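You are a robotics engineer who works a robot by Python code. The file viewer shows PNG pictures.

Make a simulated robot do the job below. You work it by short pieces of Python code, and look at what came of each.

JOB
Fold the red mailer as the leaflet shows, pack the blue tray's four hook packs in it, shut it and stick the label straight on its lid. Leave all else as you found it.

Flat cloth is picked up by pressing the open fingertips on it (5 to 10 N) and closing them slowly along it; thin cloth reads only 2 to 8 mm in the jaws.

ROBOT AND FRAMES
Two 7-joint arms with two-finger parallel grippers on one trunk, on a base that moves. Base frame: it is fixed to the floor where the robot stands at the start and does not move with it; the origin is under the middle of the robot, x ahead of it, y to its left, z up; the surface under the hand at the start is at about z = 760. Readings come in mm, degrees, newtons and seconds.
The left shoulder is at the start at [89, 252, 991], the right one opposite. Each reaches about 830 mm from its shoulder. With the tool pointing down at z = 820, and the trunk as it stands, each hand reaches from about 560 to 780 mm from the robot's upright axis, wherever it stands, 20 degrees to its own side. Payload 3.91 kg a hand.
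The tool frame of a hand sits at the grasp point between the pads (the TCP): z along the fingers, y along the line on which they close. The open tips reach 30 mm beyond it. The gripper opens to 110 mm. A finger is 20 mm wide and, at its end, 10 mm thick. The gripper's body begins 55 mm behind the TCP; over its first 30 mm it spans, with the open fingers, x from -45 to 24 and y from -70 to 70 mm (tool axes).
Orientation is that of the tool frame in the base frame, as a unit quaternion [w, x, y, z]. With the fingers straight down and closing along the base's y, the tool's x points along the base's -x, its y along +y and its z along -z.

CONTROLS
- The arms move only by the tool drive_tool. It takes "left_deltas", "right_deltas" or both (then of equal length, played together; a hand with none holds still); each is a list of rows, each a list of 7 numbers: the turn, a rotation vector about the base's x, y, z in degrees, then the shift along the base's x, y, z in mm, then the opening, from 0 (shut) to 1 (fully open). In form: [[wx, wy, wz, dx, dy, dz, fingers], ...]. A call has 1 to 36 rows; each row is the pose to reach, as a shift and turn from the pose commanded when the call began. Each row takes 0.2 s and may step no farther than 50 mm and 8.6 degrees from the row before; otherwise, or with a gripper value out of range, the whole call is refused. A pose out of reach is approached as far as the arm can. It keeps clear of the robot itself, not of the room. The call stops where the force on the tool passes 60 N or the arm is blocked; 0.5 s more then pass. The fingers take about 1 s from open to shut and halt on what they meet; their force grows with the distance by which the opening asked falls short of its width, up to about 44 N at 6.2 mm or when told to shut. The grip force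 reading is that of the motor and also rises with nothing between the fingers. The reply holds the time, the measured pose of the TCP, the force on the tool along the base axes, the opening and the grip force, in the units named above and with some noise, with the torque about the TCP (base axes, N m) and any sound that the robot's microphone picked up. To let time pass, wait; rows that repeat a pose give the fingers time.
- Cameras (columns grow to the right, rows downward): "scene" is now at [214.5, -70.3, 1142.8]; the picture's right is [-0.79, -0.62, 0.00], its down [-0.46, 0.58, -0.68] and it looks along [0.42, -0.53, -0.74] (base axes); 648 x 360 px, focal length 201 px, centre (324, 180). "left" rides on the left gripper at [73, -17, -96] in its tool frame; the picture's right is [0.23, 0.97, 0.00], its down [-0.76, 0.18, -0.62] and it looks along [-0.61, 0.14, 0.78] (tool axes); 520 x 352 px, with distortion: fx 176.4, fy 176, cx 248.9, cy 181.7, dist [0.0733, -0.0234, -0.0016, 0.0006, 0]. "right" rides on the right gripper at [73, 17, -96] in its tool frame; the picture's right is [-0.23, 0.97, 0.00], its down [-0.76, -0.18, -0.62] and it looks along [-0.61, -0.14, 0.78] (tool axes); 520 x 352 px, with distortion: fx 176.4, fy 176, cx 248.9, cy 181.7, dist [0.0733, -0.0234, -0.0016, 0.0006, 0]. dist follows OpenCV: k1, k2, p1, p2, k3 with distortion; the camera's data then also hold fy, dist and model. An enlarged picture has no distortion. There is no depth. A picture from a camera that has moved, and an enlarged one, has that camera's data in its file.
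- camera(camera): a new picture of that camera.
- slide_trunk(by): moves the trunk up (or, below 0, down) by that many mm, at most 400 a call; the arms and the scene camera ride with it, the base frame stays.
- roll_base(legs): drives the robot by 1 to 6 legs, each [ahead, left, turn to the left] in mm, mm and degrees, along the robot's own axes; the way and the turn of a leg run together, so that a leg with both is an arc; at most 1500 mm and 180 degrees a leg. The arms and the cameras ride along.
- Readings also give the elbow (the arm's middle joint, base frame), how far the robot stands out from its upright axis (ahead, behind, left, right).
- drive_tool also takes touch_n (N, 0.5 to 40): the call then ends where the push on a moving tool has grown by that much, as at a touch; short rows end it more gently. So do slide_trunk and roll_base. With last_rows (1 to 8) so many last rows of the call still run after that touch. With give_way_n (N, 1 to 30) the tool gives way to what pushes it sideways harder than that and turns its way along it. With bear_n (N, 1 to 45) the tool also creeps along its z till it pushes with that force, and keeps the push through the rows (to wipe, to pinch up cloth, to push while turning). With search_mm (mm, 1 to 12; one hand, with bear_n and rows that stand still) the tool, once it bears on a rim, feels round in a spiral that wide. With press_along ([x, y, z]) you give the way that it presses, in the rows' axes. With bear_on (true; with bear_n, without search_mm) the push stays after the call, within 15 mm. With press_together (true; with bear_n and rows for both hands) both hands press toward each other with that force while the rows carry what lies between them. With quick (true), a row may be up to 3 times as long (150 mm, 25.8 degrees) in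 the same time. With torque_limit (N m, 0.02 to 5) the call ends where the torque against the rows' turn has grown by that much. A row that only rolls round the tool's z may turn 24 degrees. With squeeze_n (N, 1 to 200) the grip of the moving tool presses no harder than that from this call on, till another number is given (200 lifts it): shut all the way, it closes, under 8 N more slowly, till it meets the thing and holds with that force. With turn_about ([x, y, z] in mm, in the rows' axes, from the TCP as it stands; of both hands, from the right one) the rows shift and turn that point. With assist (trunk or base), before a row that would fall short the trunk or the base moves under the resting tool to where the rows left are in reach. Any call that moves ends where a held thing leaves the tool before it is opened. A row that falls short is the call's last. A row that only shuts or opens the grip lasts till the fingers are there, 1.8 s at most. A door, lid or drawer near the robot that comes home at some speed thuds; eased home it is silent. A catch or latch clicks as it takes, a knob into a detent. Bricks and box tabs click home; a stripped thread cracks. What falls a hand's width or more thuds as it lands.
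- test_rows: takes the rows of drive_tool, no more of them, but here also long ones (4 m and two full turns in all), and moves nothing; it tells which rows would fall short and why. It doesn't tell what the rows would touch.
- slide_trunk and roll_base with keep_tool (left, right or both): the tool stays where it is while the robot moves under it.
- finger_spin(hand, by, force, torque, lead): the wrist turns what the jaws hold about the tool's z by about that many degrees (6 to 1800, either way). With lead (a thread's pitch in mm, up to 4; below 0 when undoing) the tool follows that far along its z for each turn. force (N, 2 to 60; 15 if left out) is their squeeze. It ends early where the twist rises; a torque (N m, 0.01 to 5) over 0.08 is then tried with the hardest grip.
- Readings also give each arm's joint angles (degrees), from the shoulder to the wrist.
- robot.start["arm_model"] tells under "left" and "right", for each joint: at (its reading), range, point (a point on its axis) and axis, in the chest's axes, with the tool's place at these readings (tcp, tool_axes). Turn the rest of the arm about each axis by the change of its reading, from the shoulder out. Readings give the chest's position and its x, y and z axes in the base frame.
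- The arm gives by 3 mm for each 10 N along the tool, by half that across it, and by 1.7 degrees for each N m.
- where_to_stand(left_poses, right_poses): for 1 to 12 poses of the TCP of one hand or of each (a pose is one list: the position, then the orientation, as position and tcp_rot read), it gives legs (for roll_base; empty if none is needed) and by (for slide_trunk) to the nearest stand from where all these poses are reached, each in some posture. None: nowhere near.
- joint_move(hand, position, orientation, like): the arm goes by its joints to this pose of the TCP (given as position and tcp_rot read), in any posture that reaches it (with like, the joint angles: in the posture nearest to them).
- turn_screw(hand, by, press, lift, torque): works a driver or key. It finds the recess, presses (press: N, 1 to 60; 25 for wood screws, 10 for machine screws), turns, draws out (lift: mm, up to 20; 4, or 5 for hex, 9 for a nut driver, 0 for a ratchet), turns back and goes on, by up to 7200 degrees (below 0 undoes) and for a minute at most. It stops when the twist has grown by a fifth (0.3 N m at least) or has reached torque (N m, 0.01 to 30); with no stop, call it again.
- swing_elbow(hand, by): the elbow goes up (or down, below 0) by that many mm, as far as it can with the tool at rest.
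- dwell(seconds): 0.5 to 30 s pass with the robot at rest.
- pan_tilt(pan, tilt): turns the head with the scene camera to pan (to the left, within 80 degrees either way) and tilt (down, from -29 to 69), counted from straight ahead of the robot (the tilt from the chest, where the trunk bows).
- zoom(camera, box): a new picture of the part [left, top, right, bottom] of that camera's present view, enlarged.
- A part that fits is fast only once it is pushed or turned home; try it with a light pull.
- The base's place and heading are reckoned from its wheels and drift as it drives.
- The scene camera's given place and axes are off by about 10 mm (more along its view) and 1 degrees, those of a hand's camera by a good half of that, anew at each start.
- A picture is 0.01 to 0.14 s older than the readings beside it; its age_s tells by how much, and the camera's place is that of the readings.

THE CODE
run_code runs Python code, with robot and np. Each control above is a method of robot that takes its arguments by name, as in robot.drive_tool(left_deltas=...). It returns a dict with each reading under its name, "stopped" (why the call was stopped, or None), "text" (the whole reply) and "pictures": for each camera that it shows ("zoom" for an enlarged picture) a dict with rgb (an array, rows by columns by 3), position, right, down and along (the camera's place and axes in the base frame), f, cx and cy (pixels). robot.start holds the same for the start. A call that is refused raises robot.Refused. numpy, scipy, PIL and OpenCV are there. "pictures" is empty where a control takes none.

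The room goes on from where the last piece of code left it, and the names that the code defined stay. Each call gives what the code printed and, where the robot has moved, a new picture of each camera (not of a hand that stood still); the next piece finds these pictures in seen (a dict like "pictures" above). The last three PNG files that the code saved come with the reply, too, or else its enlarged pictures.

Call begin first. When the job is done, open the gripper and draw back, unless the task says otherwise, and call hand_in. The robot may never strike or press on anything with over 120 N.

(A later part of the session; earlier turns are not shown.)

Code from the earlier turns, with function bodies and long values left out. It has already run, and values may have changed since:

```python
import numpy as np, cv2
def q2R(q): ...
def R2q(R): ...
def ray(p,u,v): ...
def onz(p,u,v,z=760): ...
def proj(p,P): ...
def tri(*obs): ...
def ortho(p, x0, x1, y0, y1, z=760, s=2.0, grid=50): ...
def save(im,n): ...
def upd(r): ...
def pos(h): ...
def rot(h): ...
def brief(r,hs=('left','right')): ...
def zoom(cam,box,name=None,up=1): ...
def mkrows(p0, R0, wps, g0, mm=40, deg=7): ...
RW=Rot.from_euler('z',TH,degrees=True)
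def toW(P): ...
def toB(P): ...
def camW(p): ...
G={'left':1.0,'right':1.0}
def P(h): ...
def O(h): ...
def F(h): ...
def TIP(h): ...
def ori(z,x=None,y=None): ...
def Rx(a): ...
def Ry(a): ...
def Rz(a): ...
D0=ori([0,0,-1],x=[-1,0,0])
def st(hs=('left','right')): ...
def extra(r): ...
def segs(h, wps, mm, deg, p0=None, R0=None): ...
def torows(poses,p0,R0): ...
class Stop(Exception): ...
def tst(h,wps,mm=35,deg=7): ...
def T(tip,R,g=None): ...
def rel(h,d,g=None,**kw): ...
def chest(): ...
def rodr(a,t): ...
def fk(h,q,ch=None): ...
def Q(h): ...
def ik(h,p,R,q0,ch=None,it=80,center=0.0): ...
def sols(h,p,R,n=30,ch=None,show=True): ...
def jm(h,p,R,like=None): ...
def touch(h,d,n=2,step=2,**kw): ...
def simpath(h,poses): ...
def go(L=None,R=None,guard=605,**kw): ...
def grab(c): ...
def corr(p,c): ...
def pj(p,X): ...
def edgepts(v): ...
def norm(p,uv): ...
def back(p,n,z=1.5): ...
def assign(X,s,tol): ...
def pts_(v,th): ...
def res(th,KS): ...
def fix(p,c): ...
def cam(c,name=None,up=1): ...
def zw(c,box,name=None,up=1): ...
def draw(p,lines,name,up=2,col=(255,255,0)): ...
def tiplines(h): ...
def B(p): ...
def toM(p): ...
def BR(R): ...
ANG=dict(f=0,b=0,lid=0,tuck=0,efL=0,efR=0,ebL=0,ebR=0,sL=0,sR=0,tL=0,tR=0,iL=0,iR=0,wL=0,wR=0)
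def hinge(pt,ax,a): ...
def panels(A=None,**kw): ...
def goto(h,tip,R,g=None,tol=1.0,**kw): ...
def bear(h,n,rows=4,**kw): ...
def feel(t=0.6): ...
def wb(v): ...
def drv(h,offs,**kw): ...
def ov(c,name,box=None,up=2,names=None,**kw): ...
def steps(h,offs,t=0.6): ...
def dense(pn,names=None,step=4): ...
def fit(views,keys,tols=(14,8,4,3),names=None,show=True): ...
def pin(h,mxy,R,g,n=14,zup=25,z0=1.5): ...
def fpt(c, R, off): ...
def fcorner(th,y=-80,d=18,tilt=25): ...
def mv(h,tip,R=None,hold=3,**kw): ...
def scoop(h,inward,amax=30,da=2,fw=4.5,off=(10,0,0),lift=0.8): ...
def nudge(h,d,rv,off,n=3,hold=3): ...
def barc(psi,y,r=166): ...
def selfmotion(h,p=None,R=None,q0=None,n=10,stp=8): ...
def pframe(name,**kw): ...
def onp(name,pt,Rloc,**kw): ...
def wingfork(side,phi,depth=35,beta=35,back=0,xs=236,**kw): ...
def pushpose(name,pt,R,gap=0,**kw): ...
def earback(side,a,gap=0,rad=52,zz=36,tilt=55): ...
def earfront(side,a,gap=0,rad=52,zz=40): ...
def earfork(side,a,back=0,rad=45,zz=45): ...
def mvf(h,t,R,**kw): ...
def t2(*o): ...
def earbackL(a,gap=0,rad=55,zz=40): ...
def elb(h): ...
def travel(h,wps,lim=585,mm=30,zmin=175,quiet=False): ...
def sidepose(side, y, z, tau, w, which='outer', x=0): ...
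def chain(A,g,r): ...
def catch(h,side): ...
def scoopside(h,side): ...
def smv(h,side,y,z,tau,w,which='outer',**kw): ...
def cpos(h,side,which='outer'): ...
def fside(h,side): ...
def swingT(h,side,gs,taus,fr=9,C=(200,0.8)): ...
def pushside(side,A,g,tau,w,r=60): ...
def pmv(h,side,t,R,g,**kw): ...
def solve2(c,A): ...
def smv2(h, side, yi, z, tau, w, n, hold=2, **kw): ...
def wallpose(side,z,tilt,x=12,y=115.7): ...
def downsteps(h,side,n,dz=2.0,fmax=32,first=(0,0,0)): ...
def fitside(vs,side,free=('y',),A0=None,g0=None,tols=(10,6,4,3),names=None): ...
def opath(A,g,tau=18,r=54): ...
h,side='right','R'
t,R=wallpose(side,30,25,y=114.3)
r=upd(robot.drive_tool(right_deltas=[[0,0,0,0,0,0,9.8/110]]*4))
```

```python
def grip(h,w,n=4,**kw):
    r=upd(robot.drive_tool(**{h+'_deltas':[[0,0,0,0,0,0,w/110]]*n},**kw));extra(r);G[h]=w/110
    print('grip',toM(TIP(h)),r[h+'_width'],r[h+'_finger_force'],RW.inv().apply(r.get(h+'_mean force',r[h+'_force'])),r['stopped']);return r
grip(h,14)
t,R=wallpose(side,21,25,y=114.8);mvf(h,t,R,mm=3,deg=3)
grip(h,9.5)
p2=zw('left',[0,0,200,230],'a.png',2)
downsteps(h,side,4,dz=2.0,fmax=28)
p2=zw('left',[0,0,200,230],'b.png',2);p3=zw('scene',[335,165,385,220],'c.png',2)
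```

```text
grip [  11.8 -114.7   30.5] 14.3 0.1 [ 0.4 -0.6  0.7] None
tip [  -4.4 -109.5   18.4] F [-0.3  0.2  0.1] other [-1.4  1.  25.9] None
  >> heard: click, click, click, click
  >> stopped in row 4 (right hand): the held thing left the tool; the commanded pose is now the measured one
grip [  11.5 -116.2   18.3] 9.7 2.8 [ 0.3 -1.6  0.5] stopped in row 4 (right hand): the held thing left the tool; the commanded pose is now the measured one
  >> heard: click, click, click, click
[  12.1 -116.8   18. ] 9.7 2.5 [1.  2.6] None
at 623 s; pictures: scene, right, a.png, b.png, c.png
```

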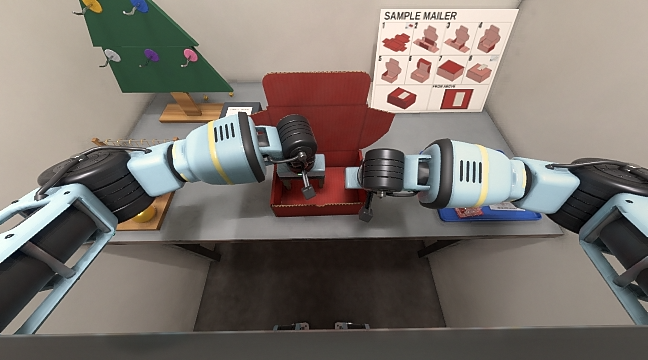

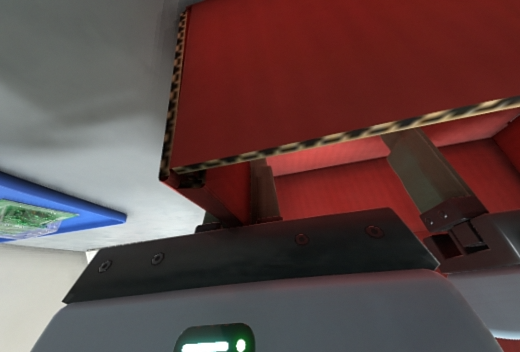

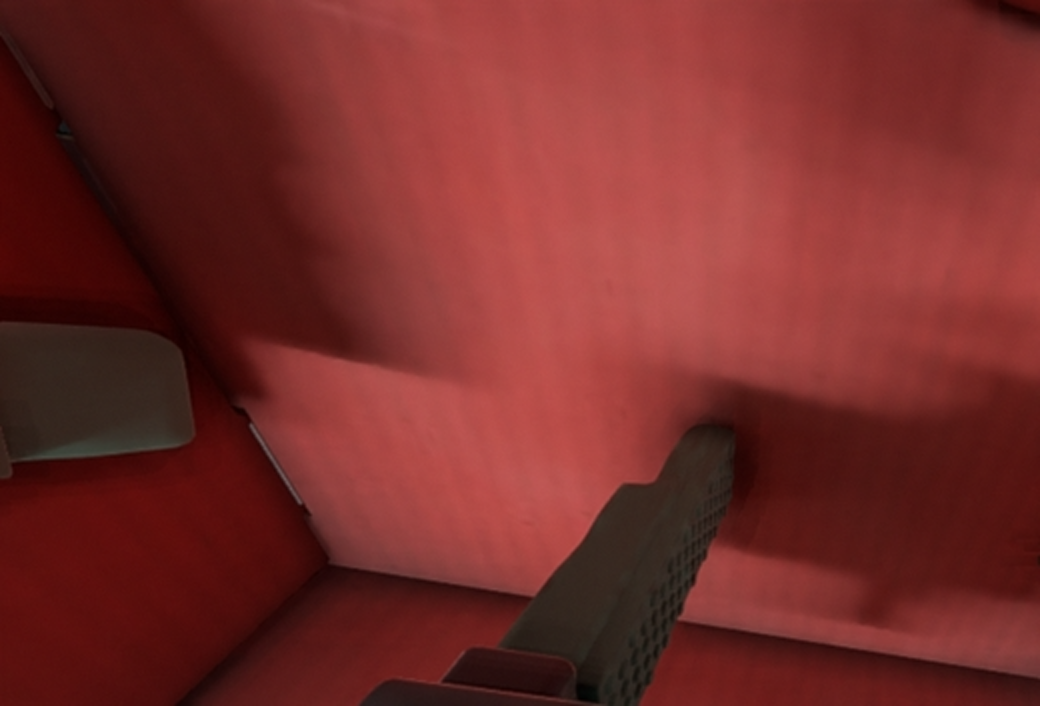

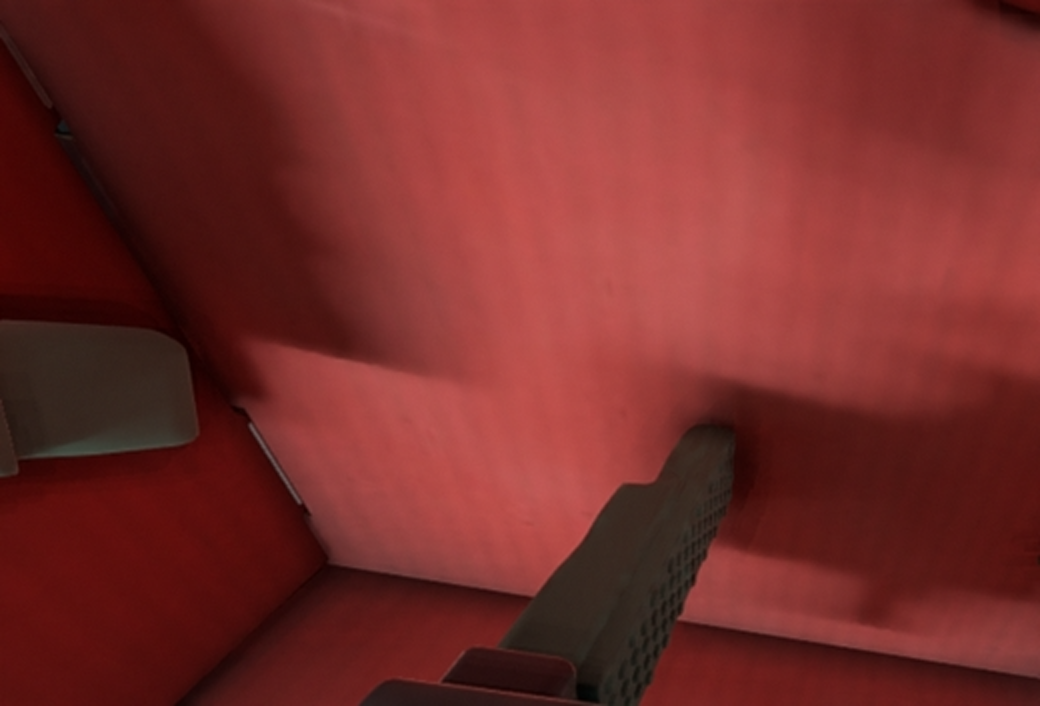

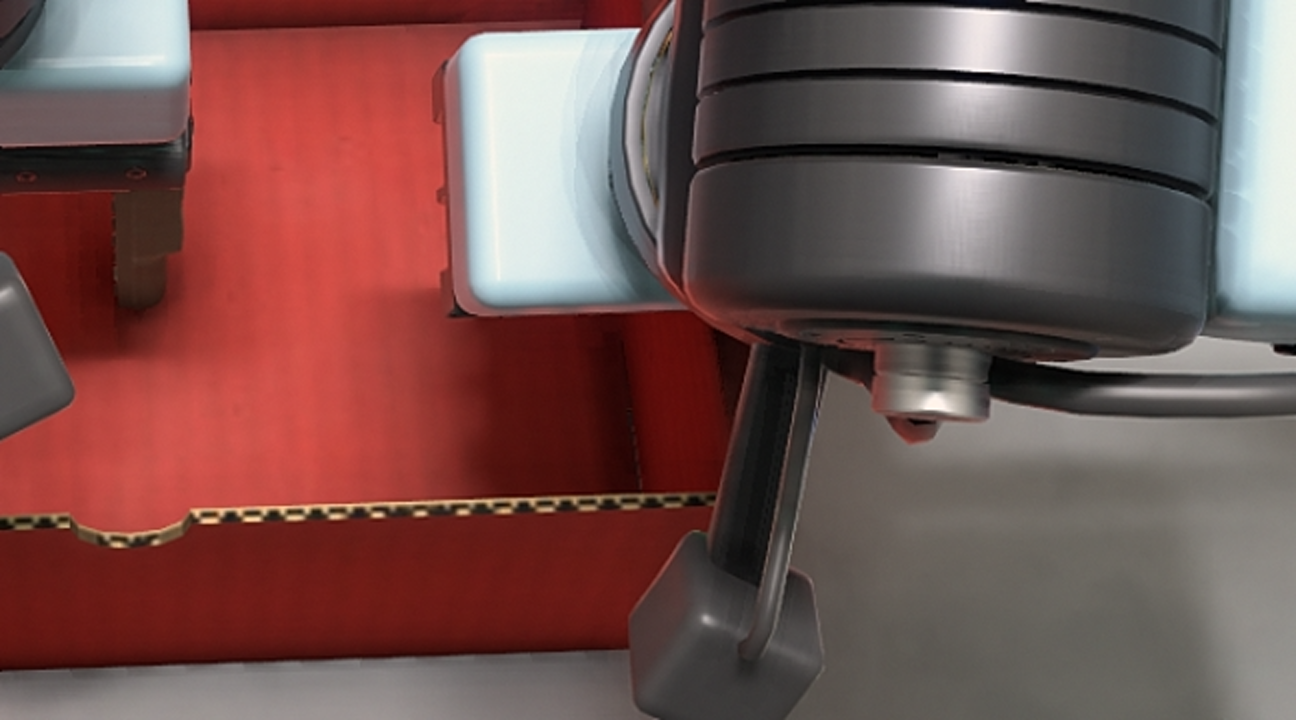

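```python
for i in range(6):
    downsteps(h,side,1,dz=1.8)
    if fside(h,side)[1]>19: break
p2=zw('left',[0,0,200,230],'b.png',2)
```

```text
[  12.3 -117.3   15.6] 9.7 2.5 [2.2 3.8] None
[  10.8 -117.5   15.9] 9.7 2.4 [1.7 6.4] None
[  11.7 -115.7   14.3] 9.8 2.3 [ 2.2 10.5] None
[  11.7 -115.7   14.1] 9.7 2.8 [ 2.3 11.8] None
[  11.4 -116.7   12.4] 9.8 3.0 [ 4.9 15.2] None
[  11.2 -116.8   12. ] 10.2 3.5 [ 5.9 18.4] None
at 629 s; pictures: scene, right, b.png
```

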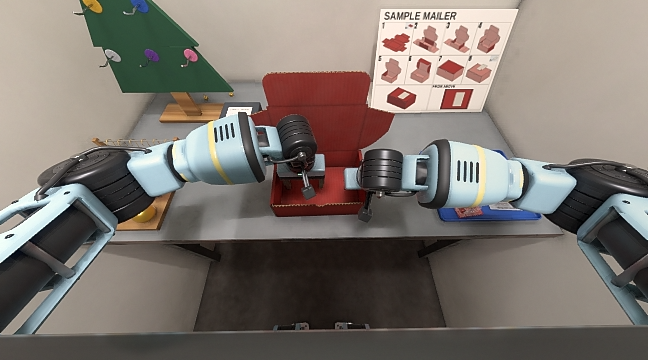

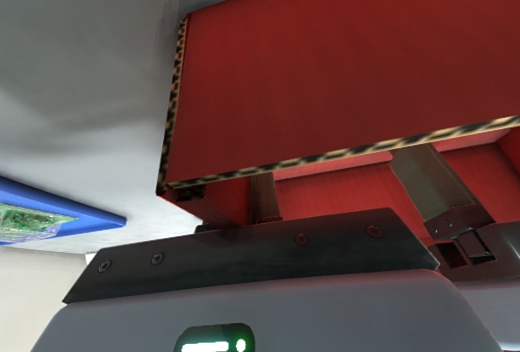

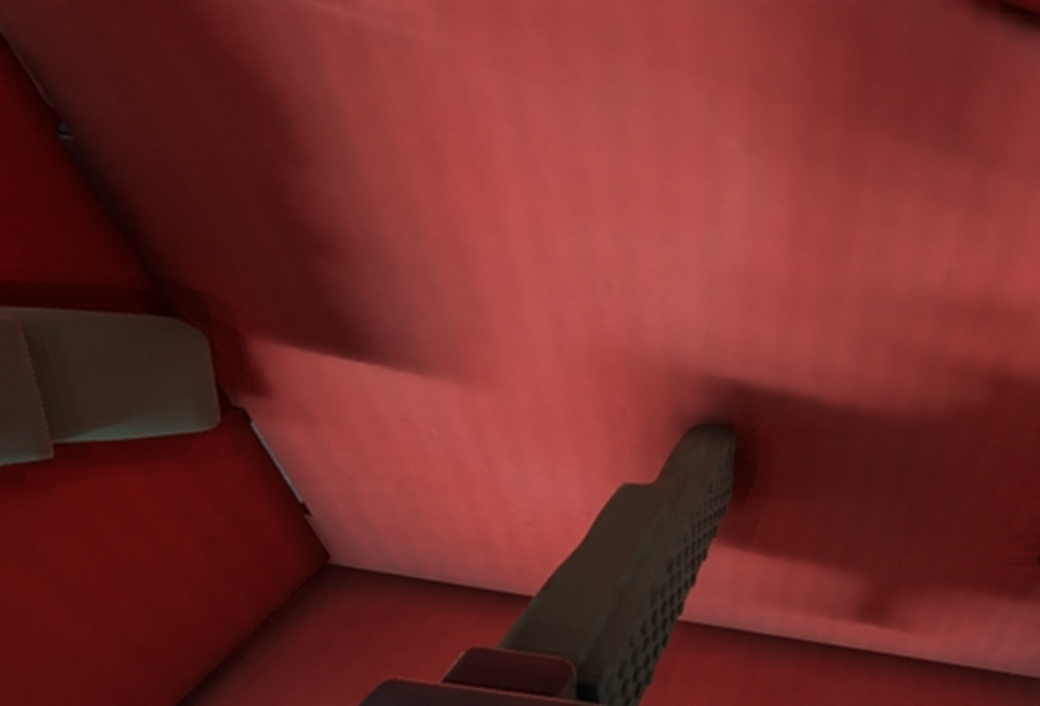

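```python
grip(h,27.5)
t,R=wallpose(side,30,22);mvf(h,t,R,mm=5)
p2=zw('left',[0,0,200,230],'a.png',2)
t,R=wallpose(side,60,8);mvf(h,t,R,mm=10)
t,R=wallpose(side,115,0,x=0);mvf(h,t,R,mm=15)
r=upd(robot.dwell(seconds=2));extra(r)
p2=zw('left',[0,0,200,230],'b.png',2);p3=zw('scene',[255,130,395,225],'c.png',2)
```

```text
grip [  11.6 -116.6   14.1] 27.5 0.1 [ 0.6 -0.7  1.2] None
tip [  -3.6 -108.1   20.9] F [-0.2 -0.  -0.1] other [-1.4  1.1 25.7] None
tip [  -5.1 -111.5   61.4] F [ 0.2 -0.1  0.4] other [-1.2  1.4 25.3] None
tip [ -18.2 -108.5  114.6] F [ 0.   0.1 -0.1] other [-1.2  1.3 26. ] None
at 637 s; pictures: scene, right, a.png, b.png, c.png
```

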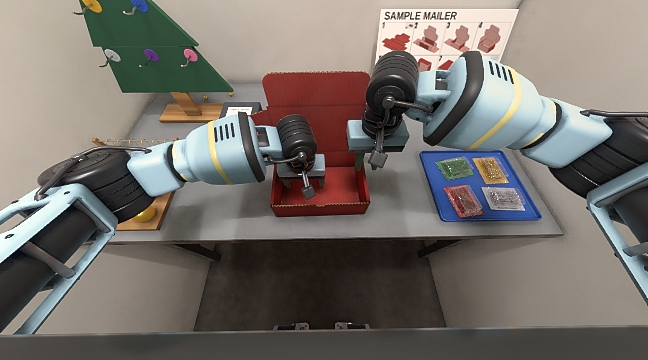

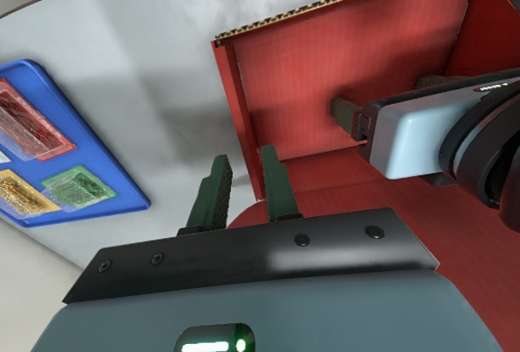

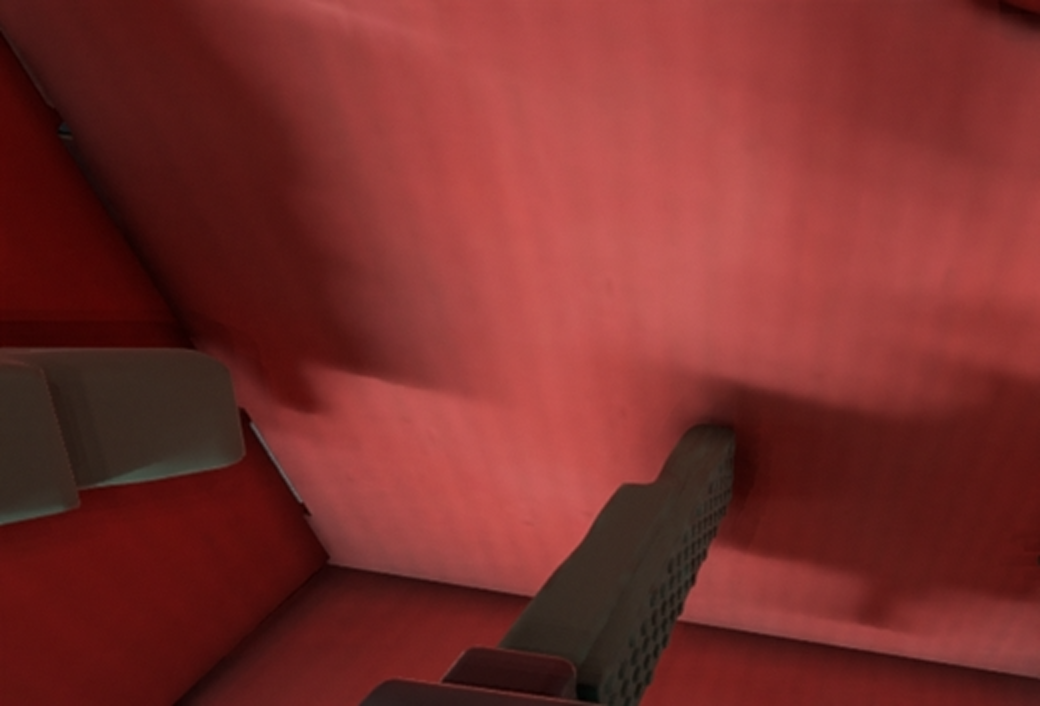

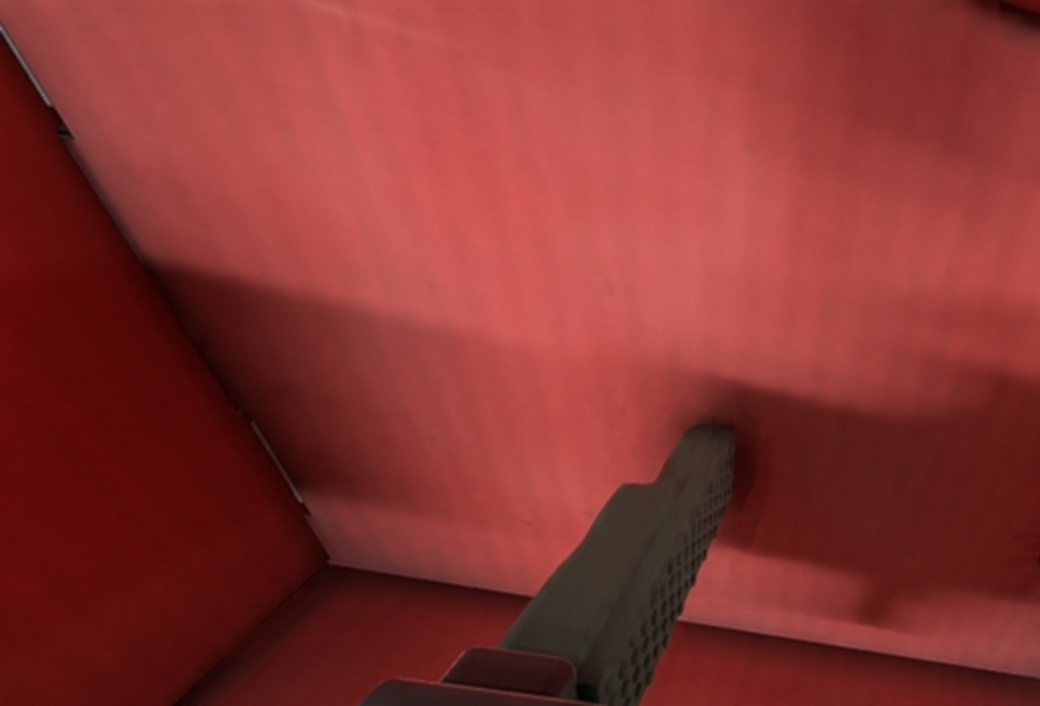

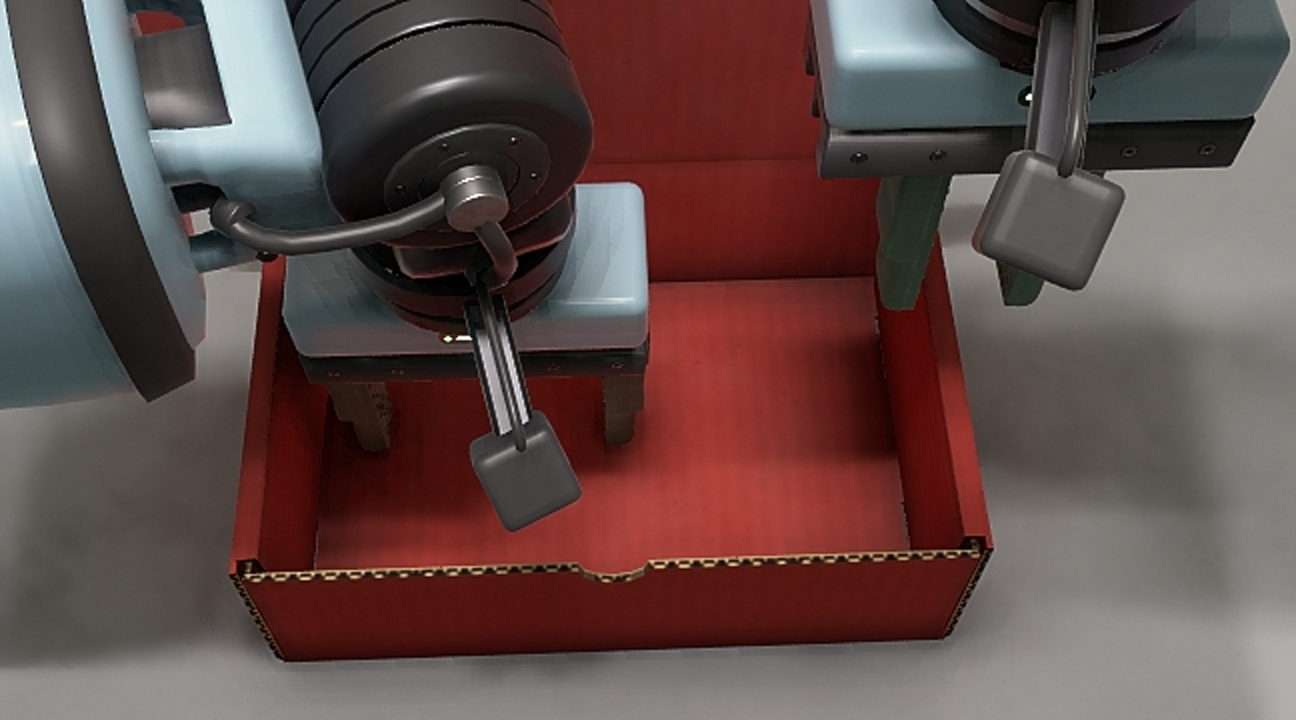

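```python
ANG.update(sR=89,tR=90,iR=90)
r=upd(robot.drive_tool(left_deltas=[[0,0,0,0,0,z,G['left']] for z in(3,6,10,20,35,55,80,105,110)]));extra(r)
travel('left',[T([-25,20,125],BR(D0),0.6)])
travel('right',[T([-20,-250,150],D0,0.9),T([10,-380,150],Rx(-10)*D0,0.9)])
pl=cam('left','a.png',2);pr=cam('right','b.png',2)
```

```text
t=640.5 stopped=None
 L tcp=[-26.5  20.6 155.4] tip=[-26.6  20.6 125.4] z=[-0.  0. -1.] x=[-1.   -0.03  0.  ] F=[ 0.4  0.7 -0.3] w=66.1 gf=0.0 elb=[-115.  312.  299.] out=[528.0, 290.0, 372.0, 459.0]
t=645.5 stopped=None
 R tcp=[  11.3 -375.5  177.6] tip=[  11.5 -380.6  148. ] z=[ 0.   -0.17 -0.99] x=[-1.   -0.01 -0.  ] F=[-0.7 -0.   0.5] w=99.6 gf=0.2 elb=[-245. -516.  328.] out=[561.0, 289.0, 372.0, 595.0]
at 645 s; pictures: scene, right, left, a.png, b.png
```

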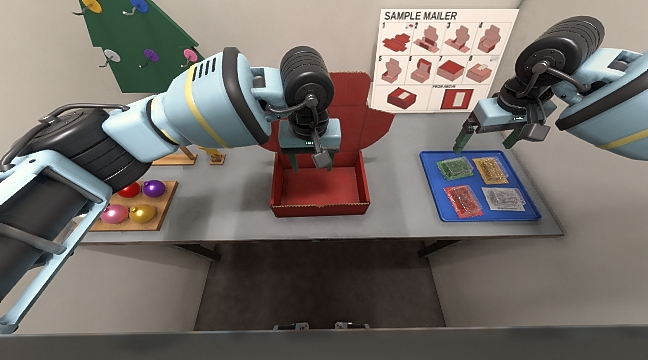

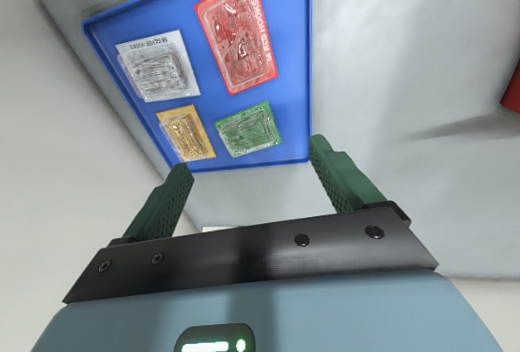

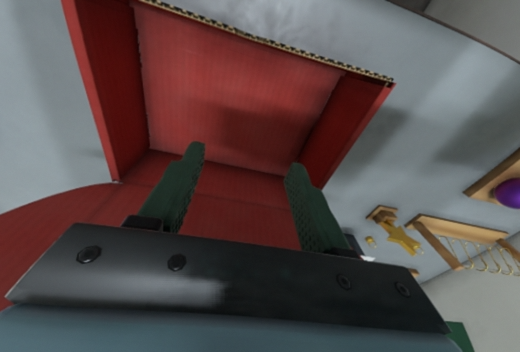

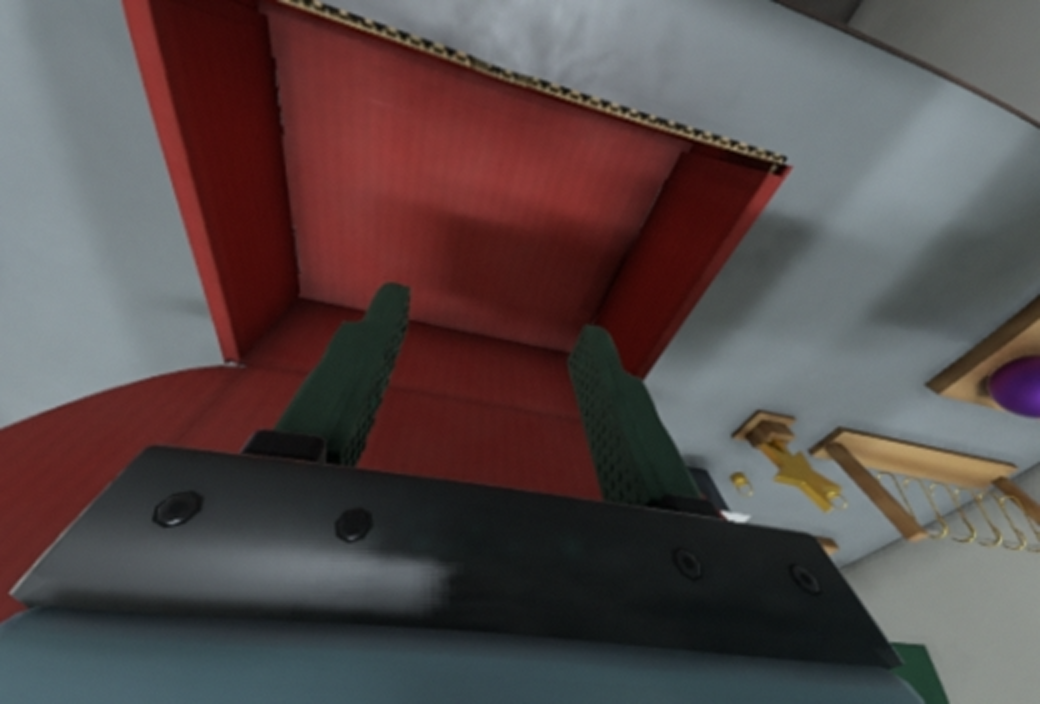

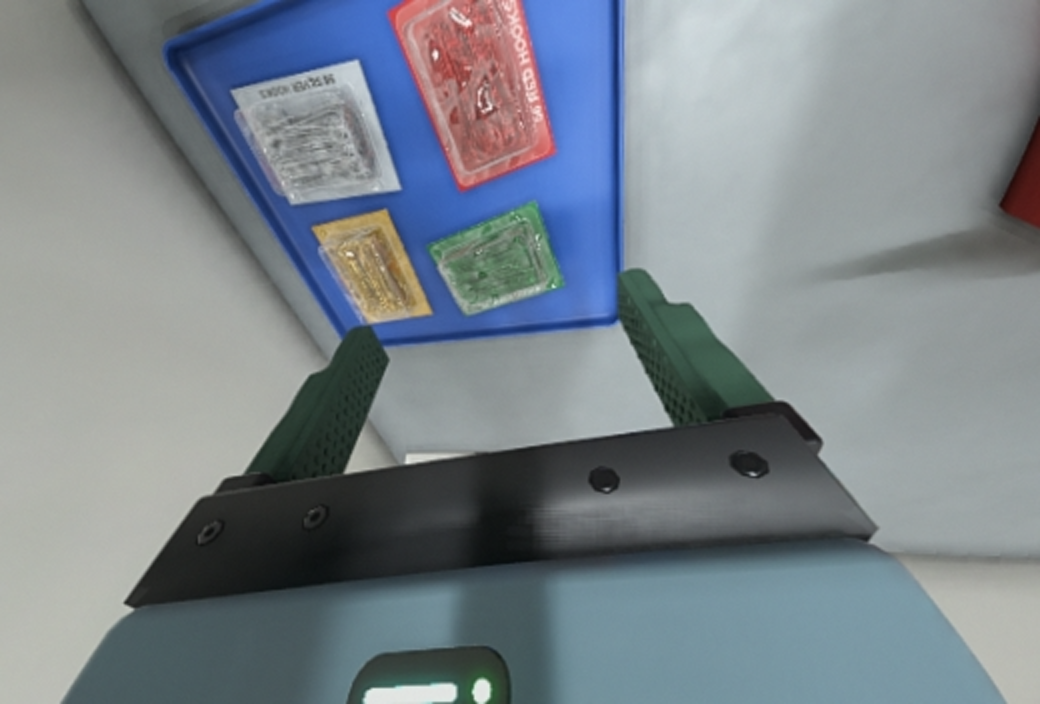

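```python
zr=zw('right',[80,0,320,175],'a.png',2);zs=zw('scene',[415,140,555,225],'b.png',2)
o1=ortho(zr,-140,130,-620,-300,4,3);o2=ortho(zs,-140,130,-620,-300,4,3)
save(np.hstack([o1,o2]),'c.png')
```

```text
at 645 s; pictures: a.png, b.png, c.png
```

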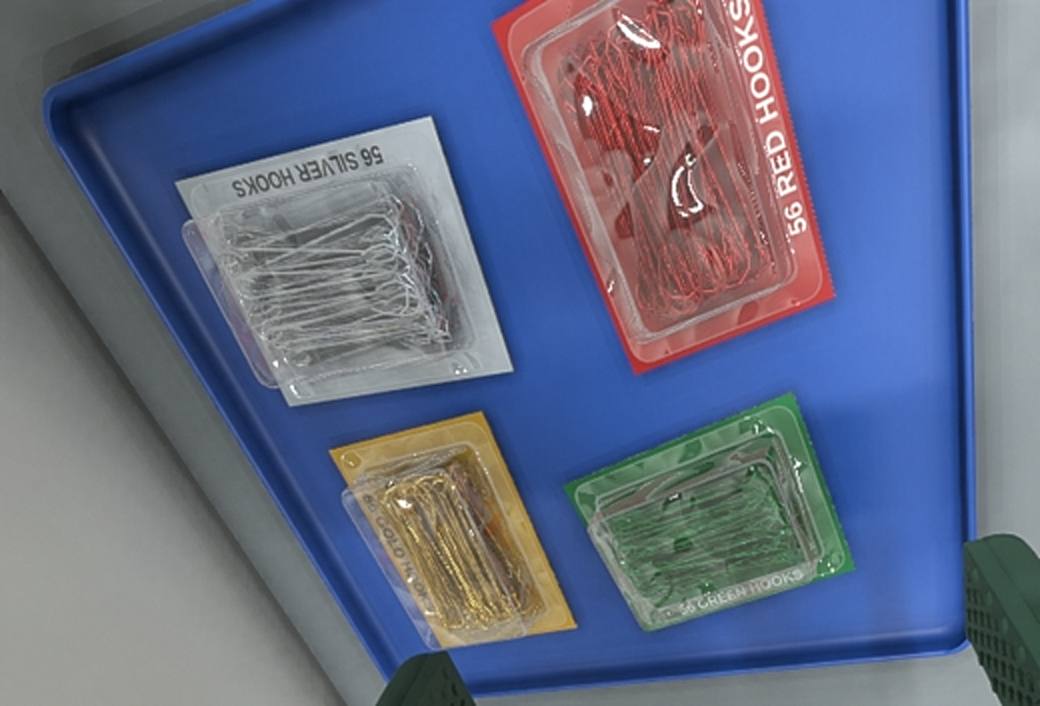

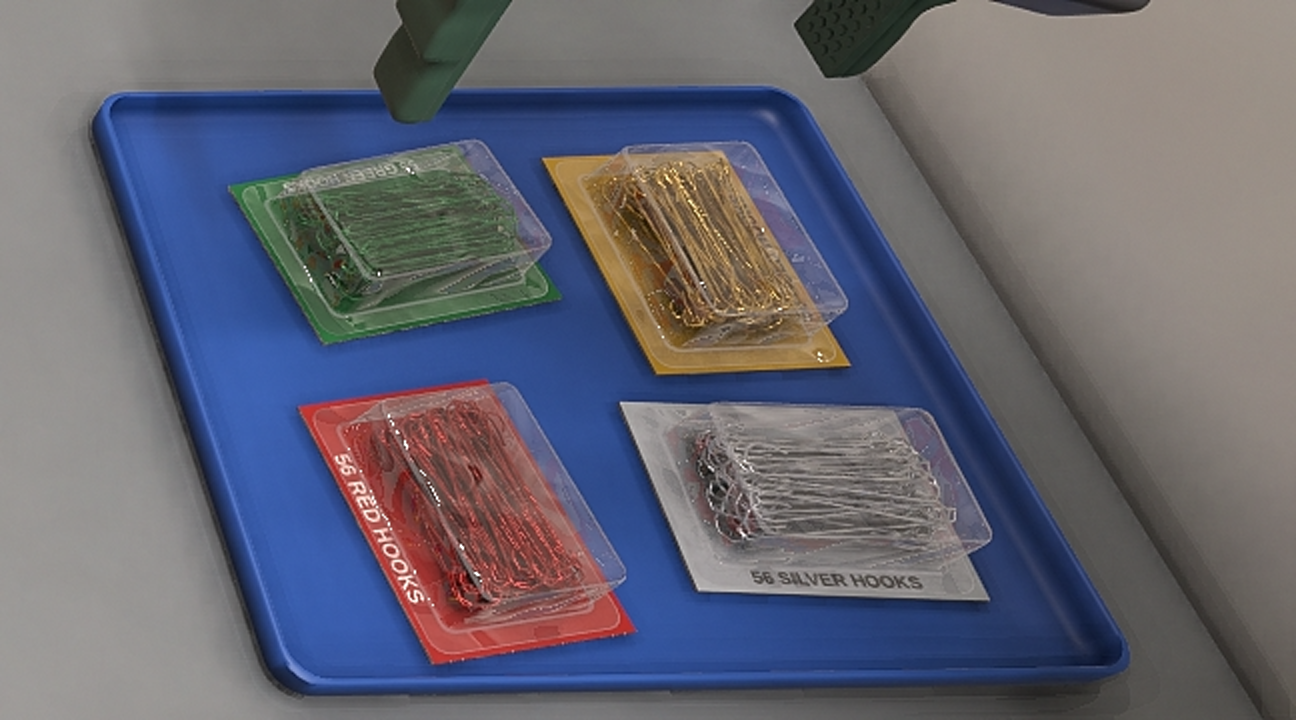

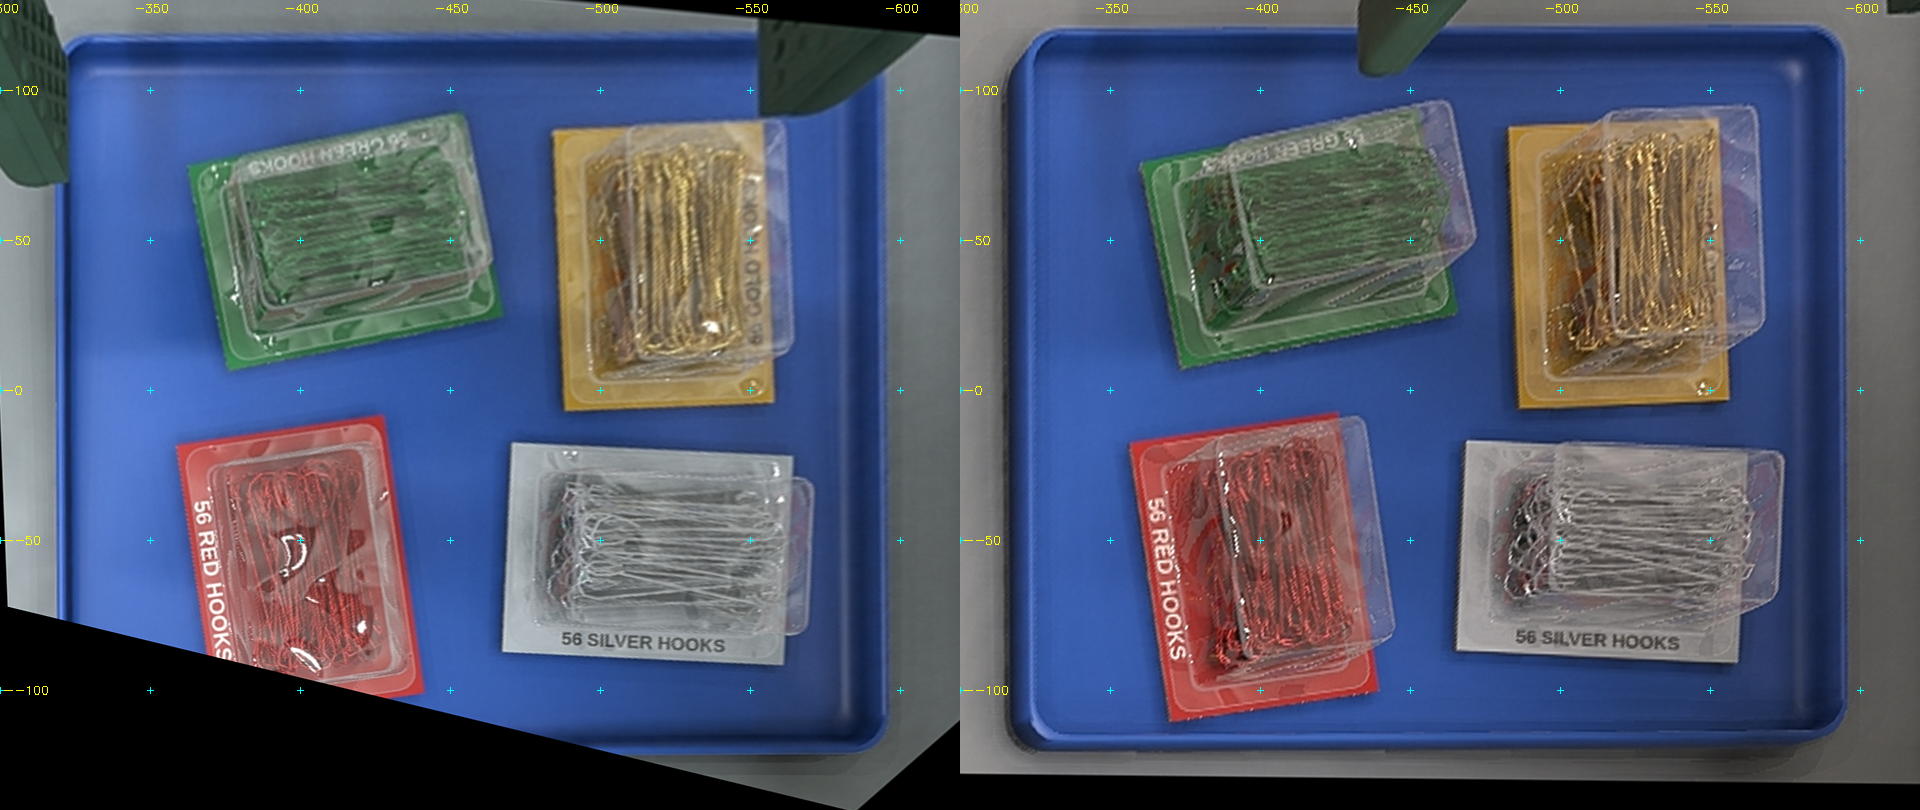

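```python
def oc(px,py,second=False): return np.array([130-py/3,-300-(px-(960 if second else 0))/3])
cards={'green':([(188,165),(463,113),(503,318),(228,370)],[(1140,161),(1416,110),(1457,314),(1181,368)]),
'gold':([(552,130),(762,122),(774,402),(565,410)],[(1508,127),(1718,119),(1729,400),(1519,407)]),
'red':([(176,446),(384,415),(424,694),(216,724)],[(1129,443),(1338,412),(1379,691),(1170,721)]),
'silver':([(512,442),(793,457),(783,665),(502,652)],[(1466,440),(1747,453),(1738,662),(1456,650)])}
PK={}
for k,(a,b) in cards.items():
    a=np.array([oc(*q) for q in a]);b=np.array([oc(*q,True) for q in b])
    e1=(a[1]-a[0]+a[2]-a[3]+b[1]-b[0]+b[2]-b[3])/4;e2=(a[0]-a[3]+a[1]-a[2]+b[0]-b[3]+b[1]-b[2])/4
    print(k,a.mean(0),b.mean(0),np.linalg.norm(e1),np.linalg.norm(e2),np.degrees(np.arctan2(e2[1],e2[0])))
    PK[k]=(a.mean(0)*0.6+b.mean(0)*0.4,np.degrees(np.arctan2(e2[1],e2[0])))
# blister top corners, triangulated
for (u1,v1),(u2,v2) in[((181,226),(992,540)),((268,388),(922,408)),((342,495),(848,305)),((640,622),(478,140)),((588,520),(552,240))]:
    print(tri((zr,u1/2,v1/2),(zs,u2/2,v2/2)))
```

```text
green [  49.5 -415.2] [  50.6 -412.8] 93.47032357325443 69.73586077319027 11.162228659046477
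gold [  41.3 -521.1] [  42.2 -519.5] 69.96437585578023 93.49873736521201 2.4008254985188686
red [ -59.9 -400. ] [ -58.9 -398. ] 70.23966907034166 93.80979574531531 8.27406129622798
silver [ -54.7 -515.8] [ -53.7 -513.9] 93.85397937458184 69.82567579336416 -2.6677662804462834
(array([ -79.3, -548.4,   25.2]), [0.5690517940925535, 0.5690517940926063])
(array([ -32. , -549.6,   25.6]), [0.46139898902637033, 0.4613989890264965])
(array([   7. , -542.6,   27.2]), [0.4614107412369259, 0.46141074123696746])
(array([  80.8, -447.3,   20.5]), [2.410848316794961, 2.4108483167949526])
(array([  31.4, -449.6,   29.6]), [1.9493962079425866, 1.9493962079426803])
at 645 s; pictures: none, as the robot has not moved
```

```python
GP={}
for k,lean,dy in[('green',15,0),('silver',15,0),('red',8,-90),('gold',8,-90)]:
    c,a=PK[k];R=Rz(a+dy)*Ry(-lean)*D0
    tip=np.r_[c,17]+R.apply([0,0,8.0]);GP[k]=(tip,R,lean)
    p,R,_=T(tip,R)
    ps=segs('right',[T(tip+[0,0,110],R),T(tip,R)],30,7)
    mx,m,e,q=simpath('right',ps);print(k,tip,'mx',mx,'margin',m,'err',e,np.round(q),fk('right',q)[2][3])
    selfmotion('right',p,R,q,n=8)
```

```text
green [  52.  -413.8    9.3] mx 615.483461826513 margin 8.521333165318481 err 5.2664132851110134e-05 [  80.   63.  -68.   91. -110.   65. -163.] [-286.1 -532.6  285.3]
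1 [  72.   61.  -56.   91. -114.   70. -165.] 7 [-292. -527.  263.]
1 [  64.   58.  -44.   91. -118.   74. -168.] 4 [-297. -519.  239.]
1 [  58.   53.  -32.   91. -123.   80. -171.] 1 [-302. -505.  212.]
-1 [  89.   64.  -80.   91. -107.   61. -162.] 10 [-280. -535.  305.]
-1 [  98.   65.  -92.   91. -104.   57. -161.] 11 [-273. -536.  325.]
-1 [ 107.   64. -104.   91. -101.   53. -159.] 13 [-265. -535.  344.]
-1 [ 115.   63. -116.   91.  -97.   49. -159.] 13 [-257. -531.  363.]
silver [ -52.2 -515.2    9.3] mx 653.24418304507 margin 14.873058746761814 err 7.999894604170723e-05 [  75.   85.  -73.  103. -106.   53. -155.] [-383.5 -576.9  347.6]
1 [  64.   84.  -62.  103. -107.   54. -155.] 17 [-386. -577.  342.]
1 [  53.   84.  -50.  103. -108.   56. -156.] 16 [-389. -576.  336.]
1 [  43.   82.  -38.  103. -109.   57. -156.] 16 [-393. -575.  326.]
1 [  33.   80.  -26.  103. -110.   60. -157.] 15 [-398. -573.  312.]
-1 [  86.   85.  -85.  103. -106.   52. -154.] 18 [-381. -577.  352.]
-1 [  97.   85.  -97.  103. -105.   51. -154.] 18 [-379. -577.  357.]
-1 [ 107.   85. -108.  103. -105.   50. -153.] 19 [-376. -577.  362.]
-1 [ 118.   84. -120.  103. -104.   49. -153.] 19 [-374. -577.  367.]
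red [ -59.4 -400.3    9.1] mx 625.9760421407454 margin 11.042816334860518 err 0.0003439455411584383 [  76.   68.  -68.  110. -116.   85.  -57.] [-310.2 -545.1  289.2]
1 [  66.   66.  -56.  110. -119.   88.  -59.] 27 [-318. -541.  268.]
1 [  58.   62.  -44.  110. -122.   93.  -61.] 22 [-325. -533.  244.]
1 [  50.   58.  -33.  110. -127.   98.  -65.] 17 [-333. -521.  216.]
1 [  45.   52.  -23.  110. -132.  104.  -70.] 11 [-339. -502.  185.]
-1 [  85.   69.  -80.  110. -114.   81.  -55.] 34 [-303. -547.  308.]
-1 [  95.   69.  -91.  110. -112.   77.  -53.] 34 [-296. -548.  326.]
-1 [ 105.   68. -103.  110. -110.   74.  -52.] 34 [-288. -547.  343.]
-1 [ 114.   67. -115.  110. -107.   70.  -51.] 32 [-280. -544.  362.]
gold [  41.7 -521.6    9.1] mx 602.4563707818398 margin 11.371717176164069 err 0.0009539949146795885 [  82.   58.  -64.   72. -113.   83.  -81.] [-262.3 -517.3  280.6]
1 [  76.   56.  -52.   72. -119.   87.  -83.] 28 [-266. -511.  260.]
1 [  70.   53.  -40.   72. -126.   91.  -86.] 24 [-268. -501.  238.]
1 [  65.   48.  -29.   72. -134.   95.  -89.] 20 [-268. -487.  216.]
1 [  62.   43.  -18.   72. -142.  100.  -94.] 15 [-266. -469.  194.]
-1 [  90.   60.  -76.   72. -108.   79.  -79.] 36 [-258. -521.  300.]
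-1 [  97.   60.  -88.   72. -103.   74.  -78.] 41 [-252. -522.  319.]
-1 [ 105.   60. -101.   72.  -97.   70.  -77.] 45 [-246. -522.  337.]
-1 [ 113.   59. -113.   72.  -92.   66.  -77.] 34 [-239. -519.  356.]
at 645 s; pictures: none, as the robot has not moved
```

```python
for k,lean,dy in[('green',0,0),('silver',0,0),('silver',-12,0),('silver',-20,0),('red',17,-90),('gold',17,-90)]:
    c,a=PK[k];R=Rz(a+dy)*Ry(-lean)*D0
    tip=np.r_[c,17]+R.apply([0,0,8.0]);GP[k]=(tip,R,lean)
    for dz in(0,50):
        p,R,_=T(tip+[0,0,dz],R)
        ps=segs('right',[T(tip+[0,0,110],R),T(tip+[0,0,dz],R)],30,7)
        mx,m,e,q=simpath('right',ps);print(k,lean,dz,'mx',round(mx),'margin',round(m),'err',round(e),np.round(q),fk('right',q)[2][3])
        if k in('silver','red') and dz==50: selfmotion('right',p,R,q,n=8)
```

```text
green 0 0 mx 590 margin 3 err 0 [  86.   54.  -69.   79. -106.   82. -169.] [-241.6 -502.3  279.1]
green 0 50 mx 590 margin 4 err 0 [  90.   56.  -68.   82. -104.   88. -168.] [-243.  -509.9  297.5]
silver 0 0 mx 644 margin 10 err 0 [  79.   76.  -70.   92.  -99.   73. -162.] [-343.9 -565.   323.5]
silver 0 50 mx 644 margin 11 err 0 [  82.   79.  -68.   96.  -97.   79. -161.] [-352.1 -569.6  339.3]
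1 [  72.   78.  -56.   96.  -99.   82. -162.] 10 [-354. -569.  328.]
1 [  63.   76.  -44.   96. -102.   85. -162.] 10 [-357. -566.  313.]
1 [  54.   73.  -32.   96. -105.   89. -163.] 9 [-359. -562.  294.]
1 [  47.   69.  -20.   96. -110.   94. -165.] 7 [-360. -554.  268.]
-1 [  93.   80.  -80.   96.  -96.   77. -161.] 11 [-350. -570.  349.]
-1 [ 103.   80.  -92.   96.  -94.   75. -161.] 11 [-347. -570.  359.]
-1 [ 113.   79. -104.   96.  -92.   73. -161.] 11 [-345. -570.  368.]
-1 [ 123.   79. -116.   96.  -90.   71. -161.] 11 [-341. -569.  379.]
silver -12 0 mx 630 margin 6 err 0 [  82.   69.  -70.   81.  -97.   87. -166.] [-306.6 -548.   305.3]
silver -12 50 mx 630 margin 7 err 0 [  86.   71.  -68.   85.  -96.   93. -165.] [-312.9 -554.4  322.2]
1 [  77.   70.  -56.   85.  -99.   97. -165.] 7 [-315. -552.  305.]
1 [  69.   67.  -44.   85. -104.  101. -166.] 6 [-317. -547.  286.]
1 [  62.   63.  -32.   85. -109.  106. -168.] 4 [-318. -539.  263.]
1 [  57.   59.  -21.   85. -116.  111. -170.] 2 [-317. -526.  237.]
-1 [  95.   72.  -80.   85.  -92.   90. -165.] 7 [-310. -556.  337.]
-1 [ 104.   72.  -93.   85.  -89.   87. -165.] 7 [-307. -556.  352.]
-1 [ 114.   72. -105.   85.  -86.   84. -165.] 7 [-302. -555.  366.]
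-1 [ 123.   71. -117.   85.  -83.   81. -165.] 7 [-297. -553.  382.]
silver -20 0 mx 618 margin 3 err 0 [  84.   63.  -71.   73.  -97.   96. -169.] [-280.  -532.4  294.9]
silver -20 50 mx 618 margin 5 err 0 [  88.   66.  -69.   77.  -95.  102. -167.] [-286.2 -540.5  313. ]
1 [  80.   64.  -57.   77. -100.  106. -168.] 4 [-289. -537.  294.]
1 [  73.   62.  -45.   77. -106.  110. -169.] 3 [-290. -531.  274.]
1 [  67.   58.  -35.   77. -112.  114. -171.] 0 [-290. -522.  253.]
-1 [  96.   67.  -82.   77.  -91.   98. -167.] 5 [-283. -542.  330.]
-1 [ 105.   67.  -94.   77.  -87.   94. -167.] 5 [-279. -543.  347.]
-1 [ 113.   66. -106.   77.  -82.   91. -168.] 4 [-274. -541.  364.]
-1 [ 122.   65. -119.   77.  -78.   87. -168.] 4 [-268. -538.  381.]
red 17 0 mx 618 margin 11 err 0 [  76.   64.  -70.  112. -125.   92.  -51.] [-297.5 -536.1  278.9]
red 17 50 mx 618 margin 11 err 0 [  80.   66.  -67.  116. -120.   97.  -52.] [-298.4 -542.   296.5]
1 [  71.   64.  -55.  116. -123.  101.  -54.] 14 [-304. -537.  274.]
1 [  63.   61.  -44.  116. -127.  106.  -58.] 9 [-310. -529.  248.]
1 [  55.   56.  -34.  116. -132.  111.  -62.] 4 [-316. -515.  218.]
1 [  51.   52.  -27.  116. -136.  114.  -66.] 0 [-319. -502.  196.]
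-1 [  90.   68.  -79.  116. -118.   94.  -50.] 21 [-293. -545.  317.]
-1 [ 100.   68.  -90.  116. -115.   90.  -48.] 25 [-287. -545.  337.]
-1 [ 110.   68. -102.  116. -113.   86.  -46.] 28 [-281. -544.  356.]
-1 [ 119.   66. -114.  116. -111.   82.  -45.] 28 [-274. -542.  376.]
gold 17 0 mx 601 margin 11 err 0 [  82.   57.  -66.   76. -122.   85.  -74.] [-259.  -513.9  277.3]
gold 17 50 mx 601 margin 11 err 0 [  86.   60.  -64.   80. -121.   91.  -75.] [-261.8 -522.   295.5]
at 645 s; pictures: none, as the robot has not moved
```

```python
c0,A0=chest();print(c0)
for back in(80,110):
  ch=(c0+[-back,0,0],A0)
  for k,lean,dy in[('green',15,0),('silver',0,0),('silver',15,0),('red',5,-90),('gold',5,-90),('gold',17,-90)]:
    c,a=PK[k];R=Rz(a+dy)*Ry(-lean)*D0
    tip=np.r_[c,17]+R.apply([0,0,8.0]);q=Q('right');mx=0;mm_=99;er=0
    for p,Rr,g in segs('right',[T(tip+[0,0,110],R),T(tip,R)],30,7):
        q,e,m,el=ik('right',p,Rr,q,ch,it=25);mx=max(mx,abs(el[1])+72);mm_=min(mm_,m);er=max(er,e)
    print(back,k,lean,round(mx),round(mm_),round(er),np.round(q),np.round(el))
  for mxy,lean in[((39.5,49),15),((-33,49),0)]:
    R=BR(Ry(-lean)*D0);tip=B([*mxy,7]);q=Q('right');mm_=99;er=0
    for p,Rr,g in segs('right',[T(tip+[0,0,130],R),T(tip,R)],30,7):
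        q,e,m,el=ik('right',p,Rr,q,ch,it=25);mm_=min(mm_,m);er=max(er,e)
    print(back,mxy,round(mm_),round(er),np.round(q),np.round(el))
```

```text
[-451.3    3.8  389.4]
80 green 15 570 0 5 [  91.   51.  -75.   69. -105.   64. -172.] [-300. -487.  285.]
80 silver 0 613 3 0 [  83.   62.  -67.   72. -102.   79. -169.] [-356. -529.  292.]
80 silver 15 636 10 0 [  77.   71.  -67.   86. -106.   61. -162.] [-403. -555.  306.]
80 red 5 592 12 0 [  79.   56.  -63.   90. -115.   87.  -68.] [-340. -509.  264.]
80 gold 5 546 13 0 [  92.   39.  -61.   35. -116.   81.  -99.] [-256. -437.  281.]
80 gold 17 549 13 0 [  90.   40.  -65.   46. -127.   82.  -88.] [-265. -443.  273.]
80 (39.5, 49) 12 0 [  92.   -3.  -79.   60. -130.   80. -119.] [-211. -200.  248.]
80 (-33, 49) 8 0 [  91.   -1.  -78.   66. -119.   90. -117.] [-212. -211.  241.]
110 green 15 550 0 19 [ 100.   45.  -90.   58.  -94.   59. -172.] [-298. -463.  308.]
110 silver 0 596 0 4 [  87.   56.  -68.   63. -103.   80. -172.] [-357. -510.  288.]
110 silver 15 624 7 0 [  79.   66.  -65.   79. -106.   63. -165.] [-408. -541.  293.]
110 red 5 574 13 0 [  81.   51.  -62.   82. -116.   88.  -72.] [-349. -491.  258.]
110 gold 5 519 0 17 [  97.   31.  -61.   20. -119.   79. -105.] [-258. -398.  293.]
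110 gold 17 523 14 0 [  96.   29.  -65.   22. -128.   76.  -98.] [-253. -384.  288.]
110 (39.5, 49) 14 0 [  93.   -8.  -78.   48. -129.   76. -126.] [-241. -176.  259.]
110 (-33, 49) 10 0 [  92.   -5.  -77.   55. -118.   88. -124.] [-241. -191.  251.]
at 645 s; pictures: none, as the robot has not moved
```

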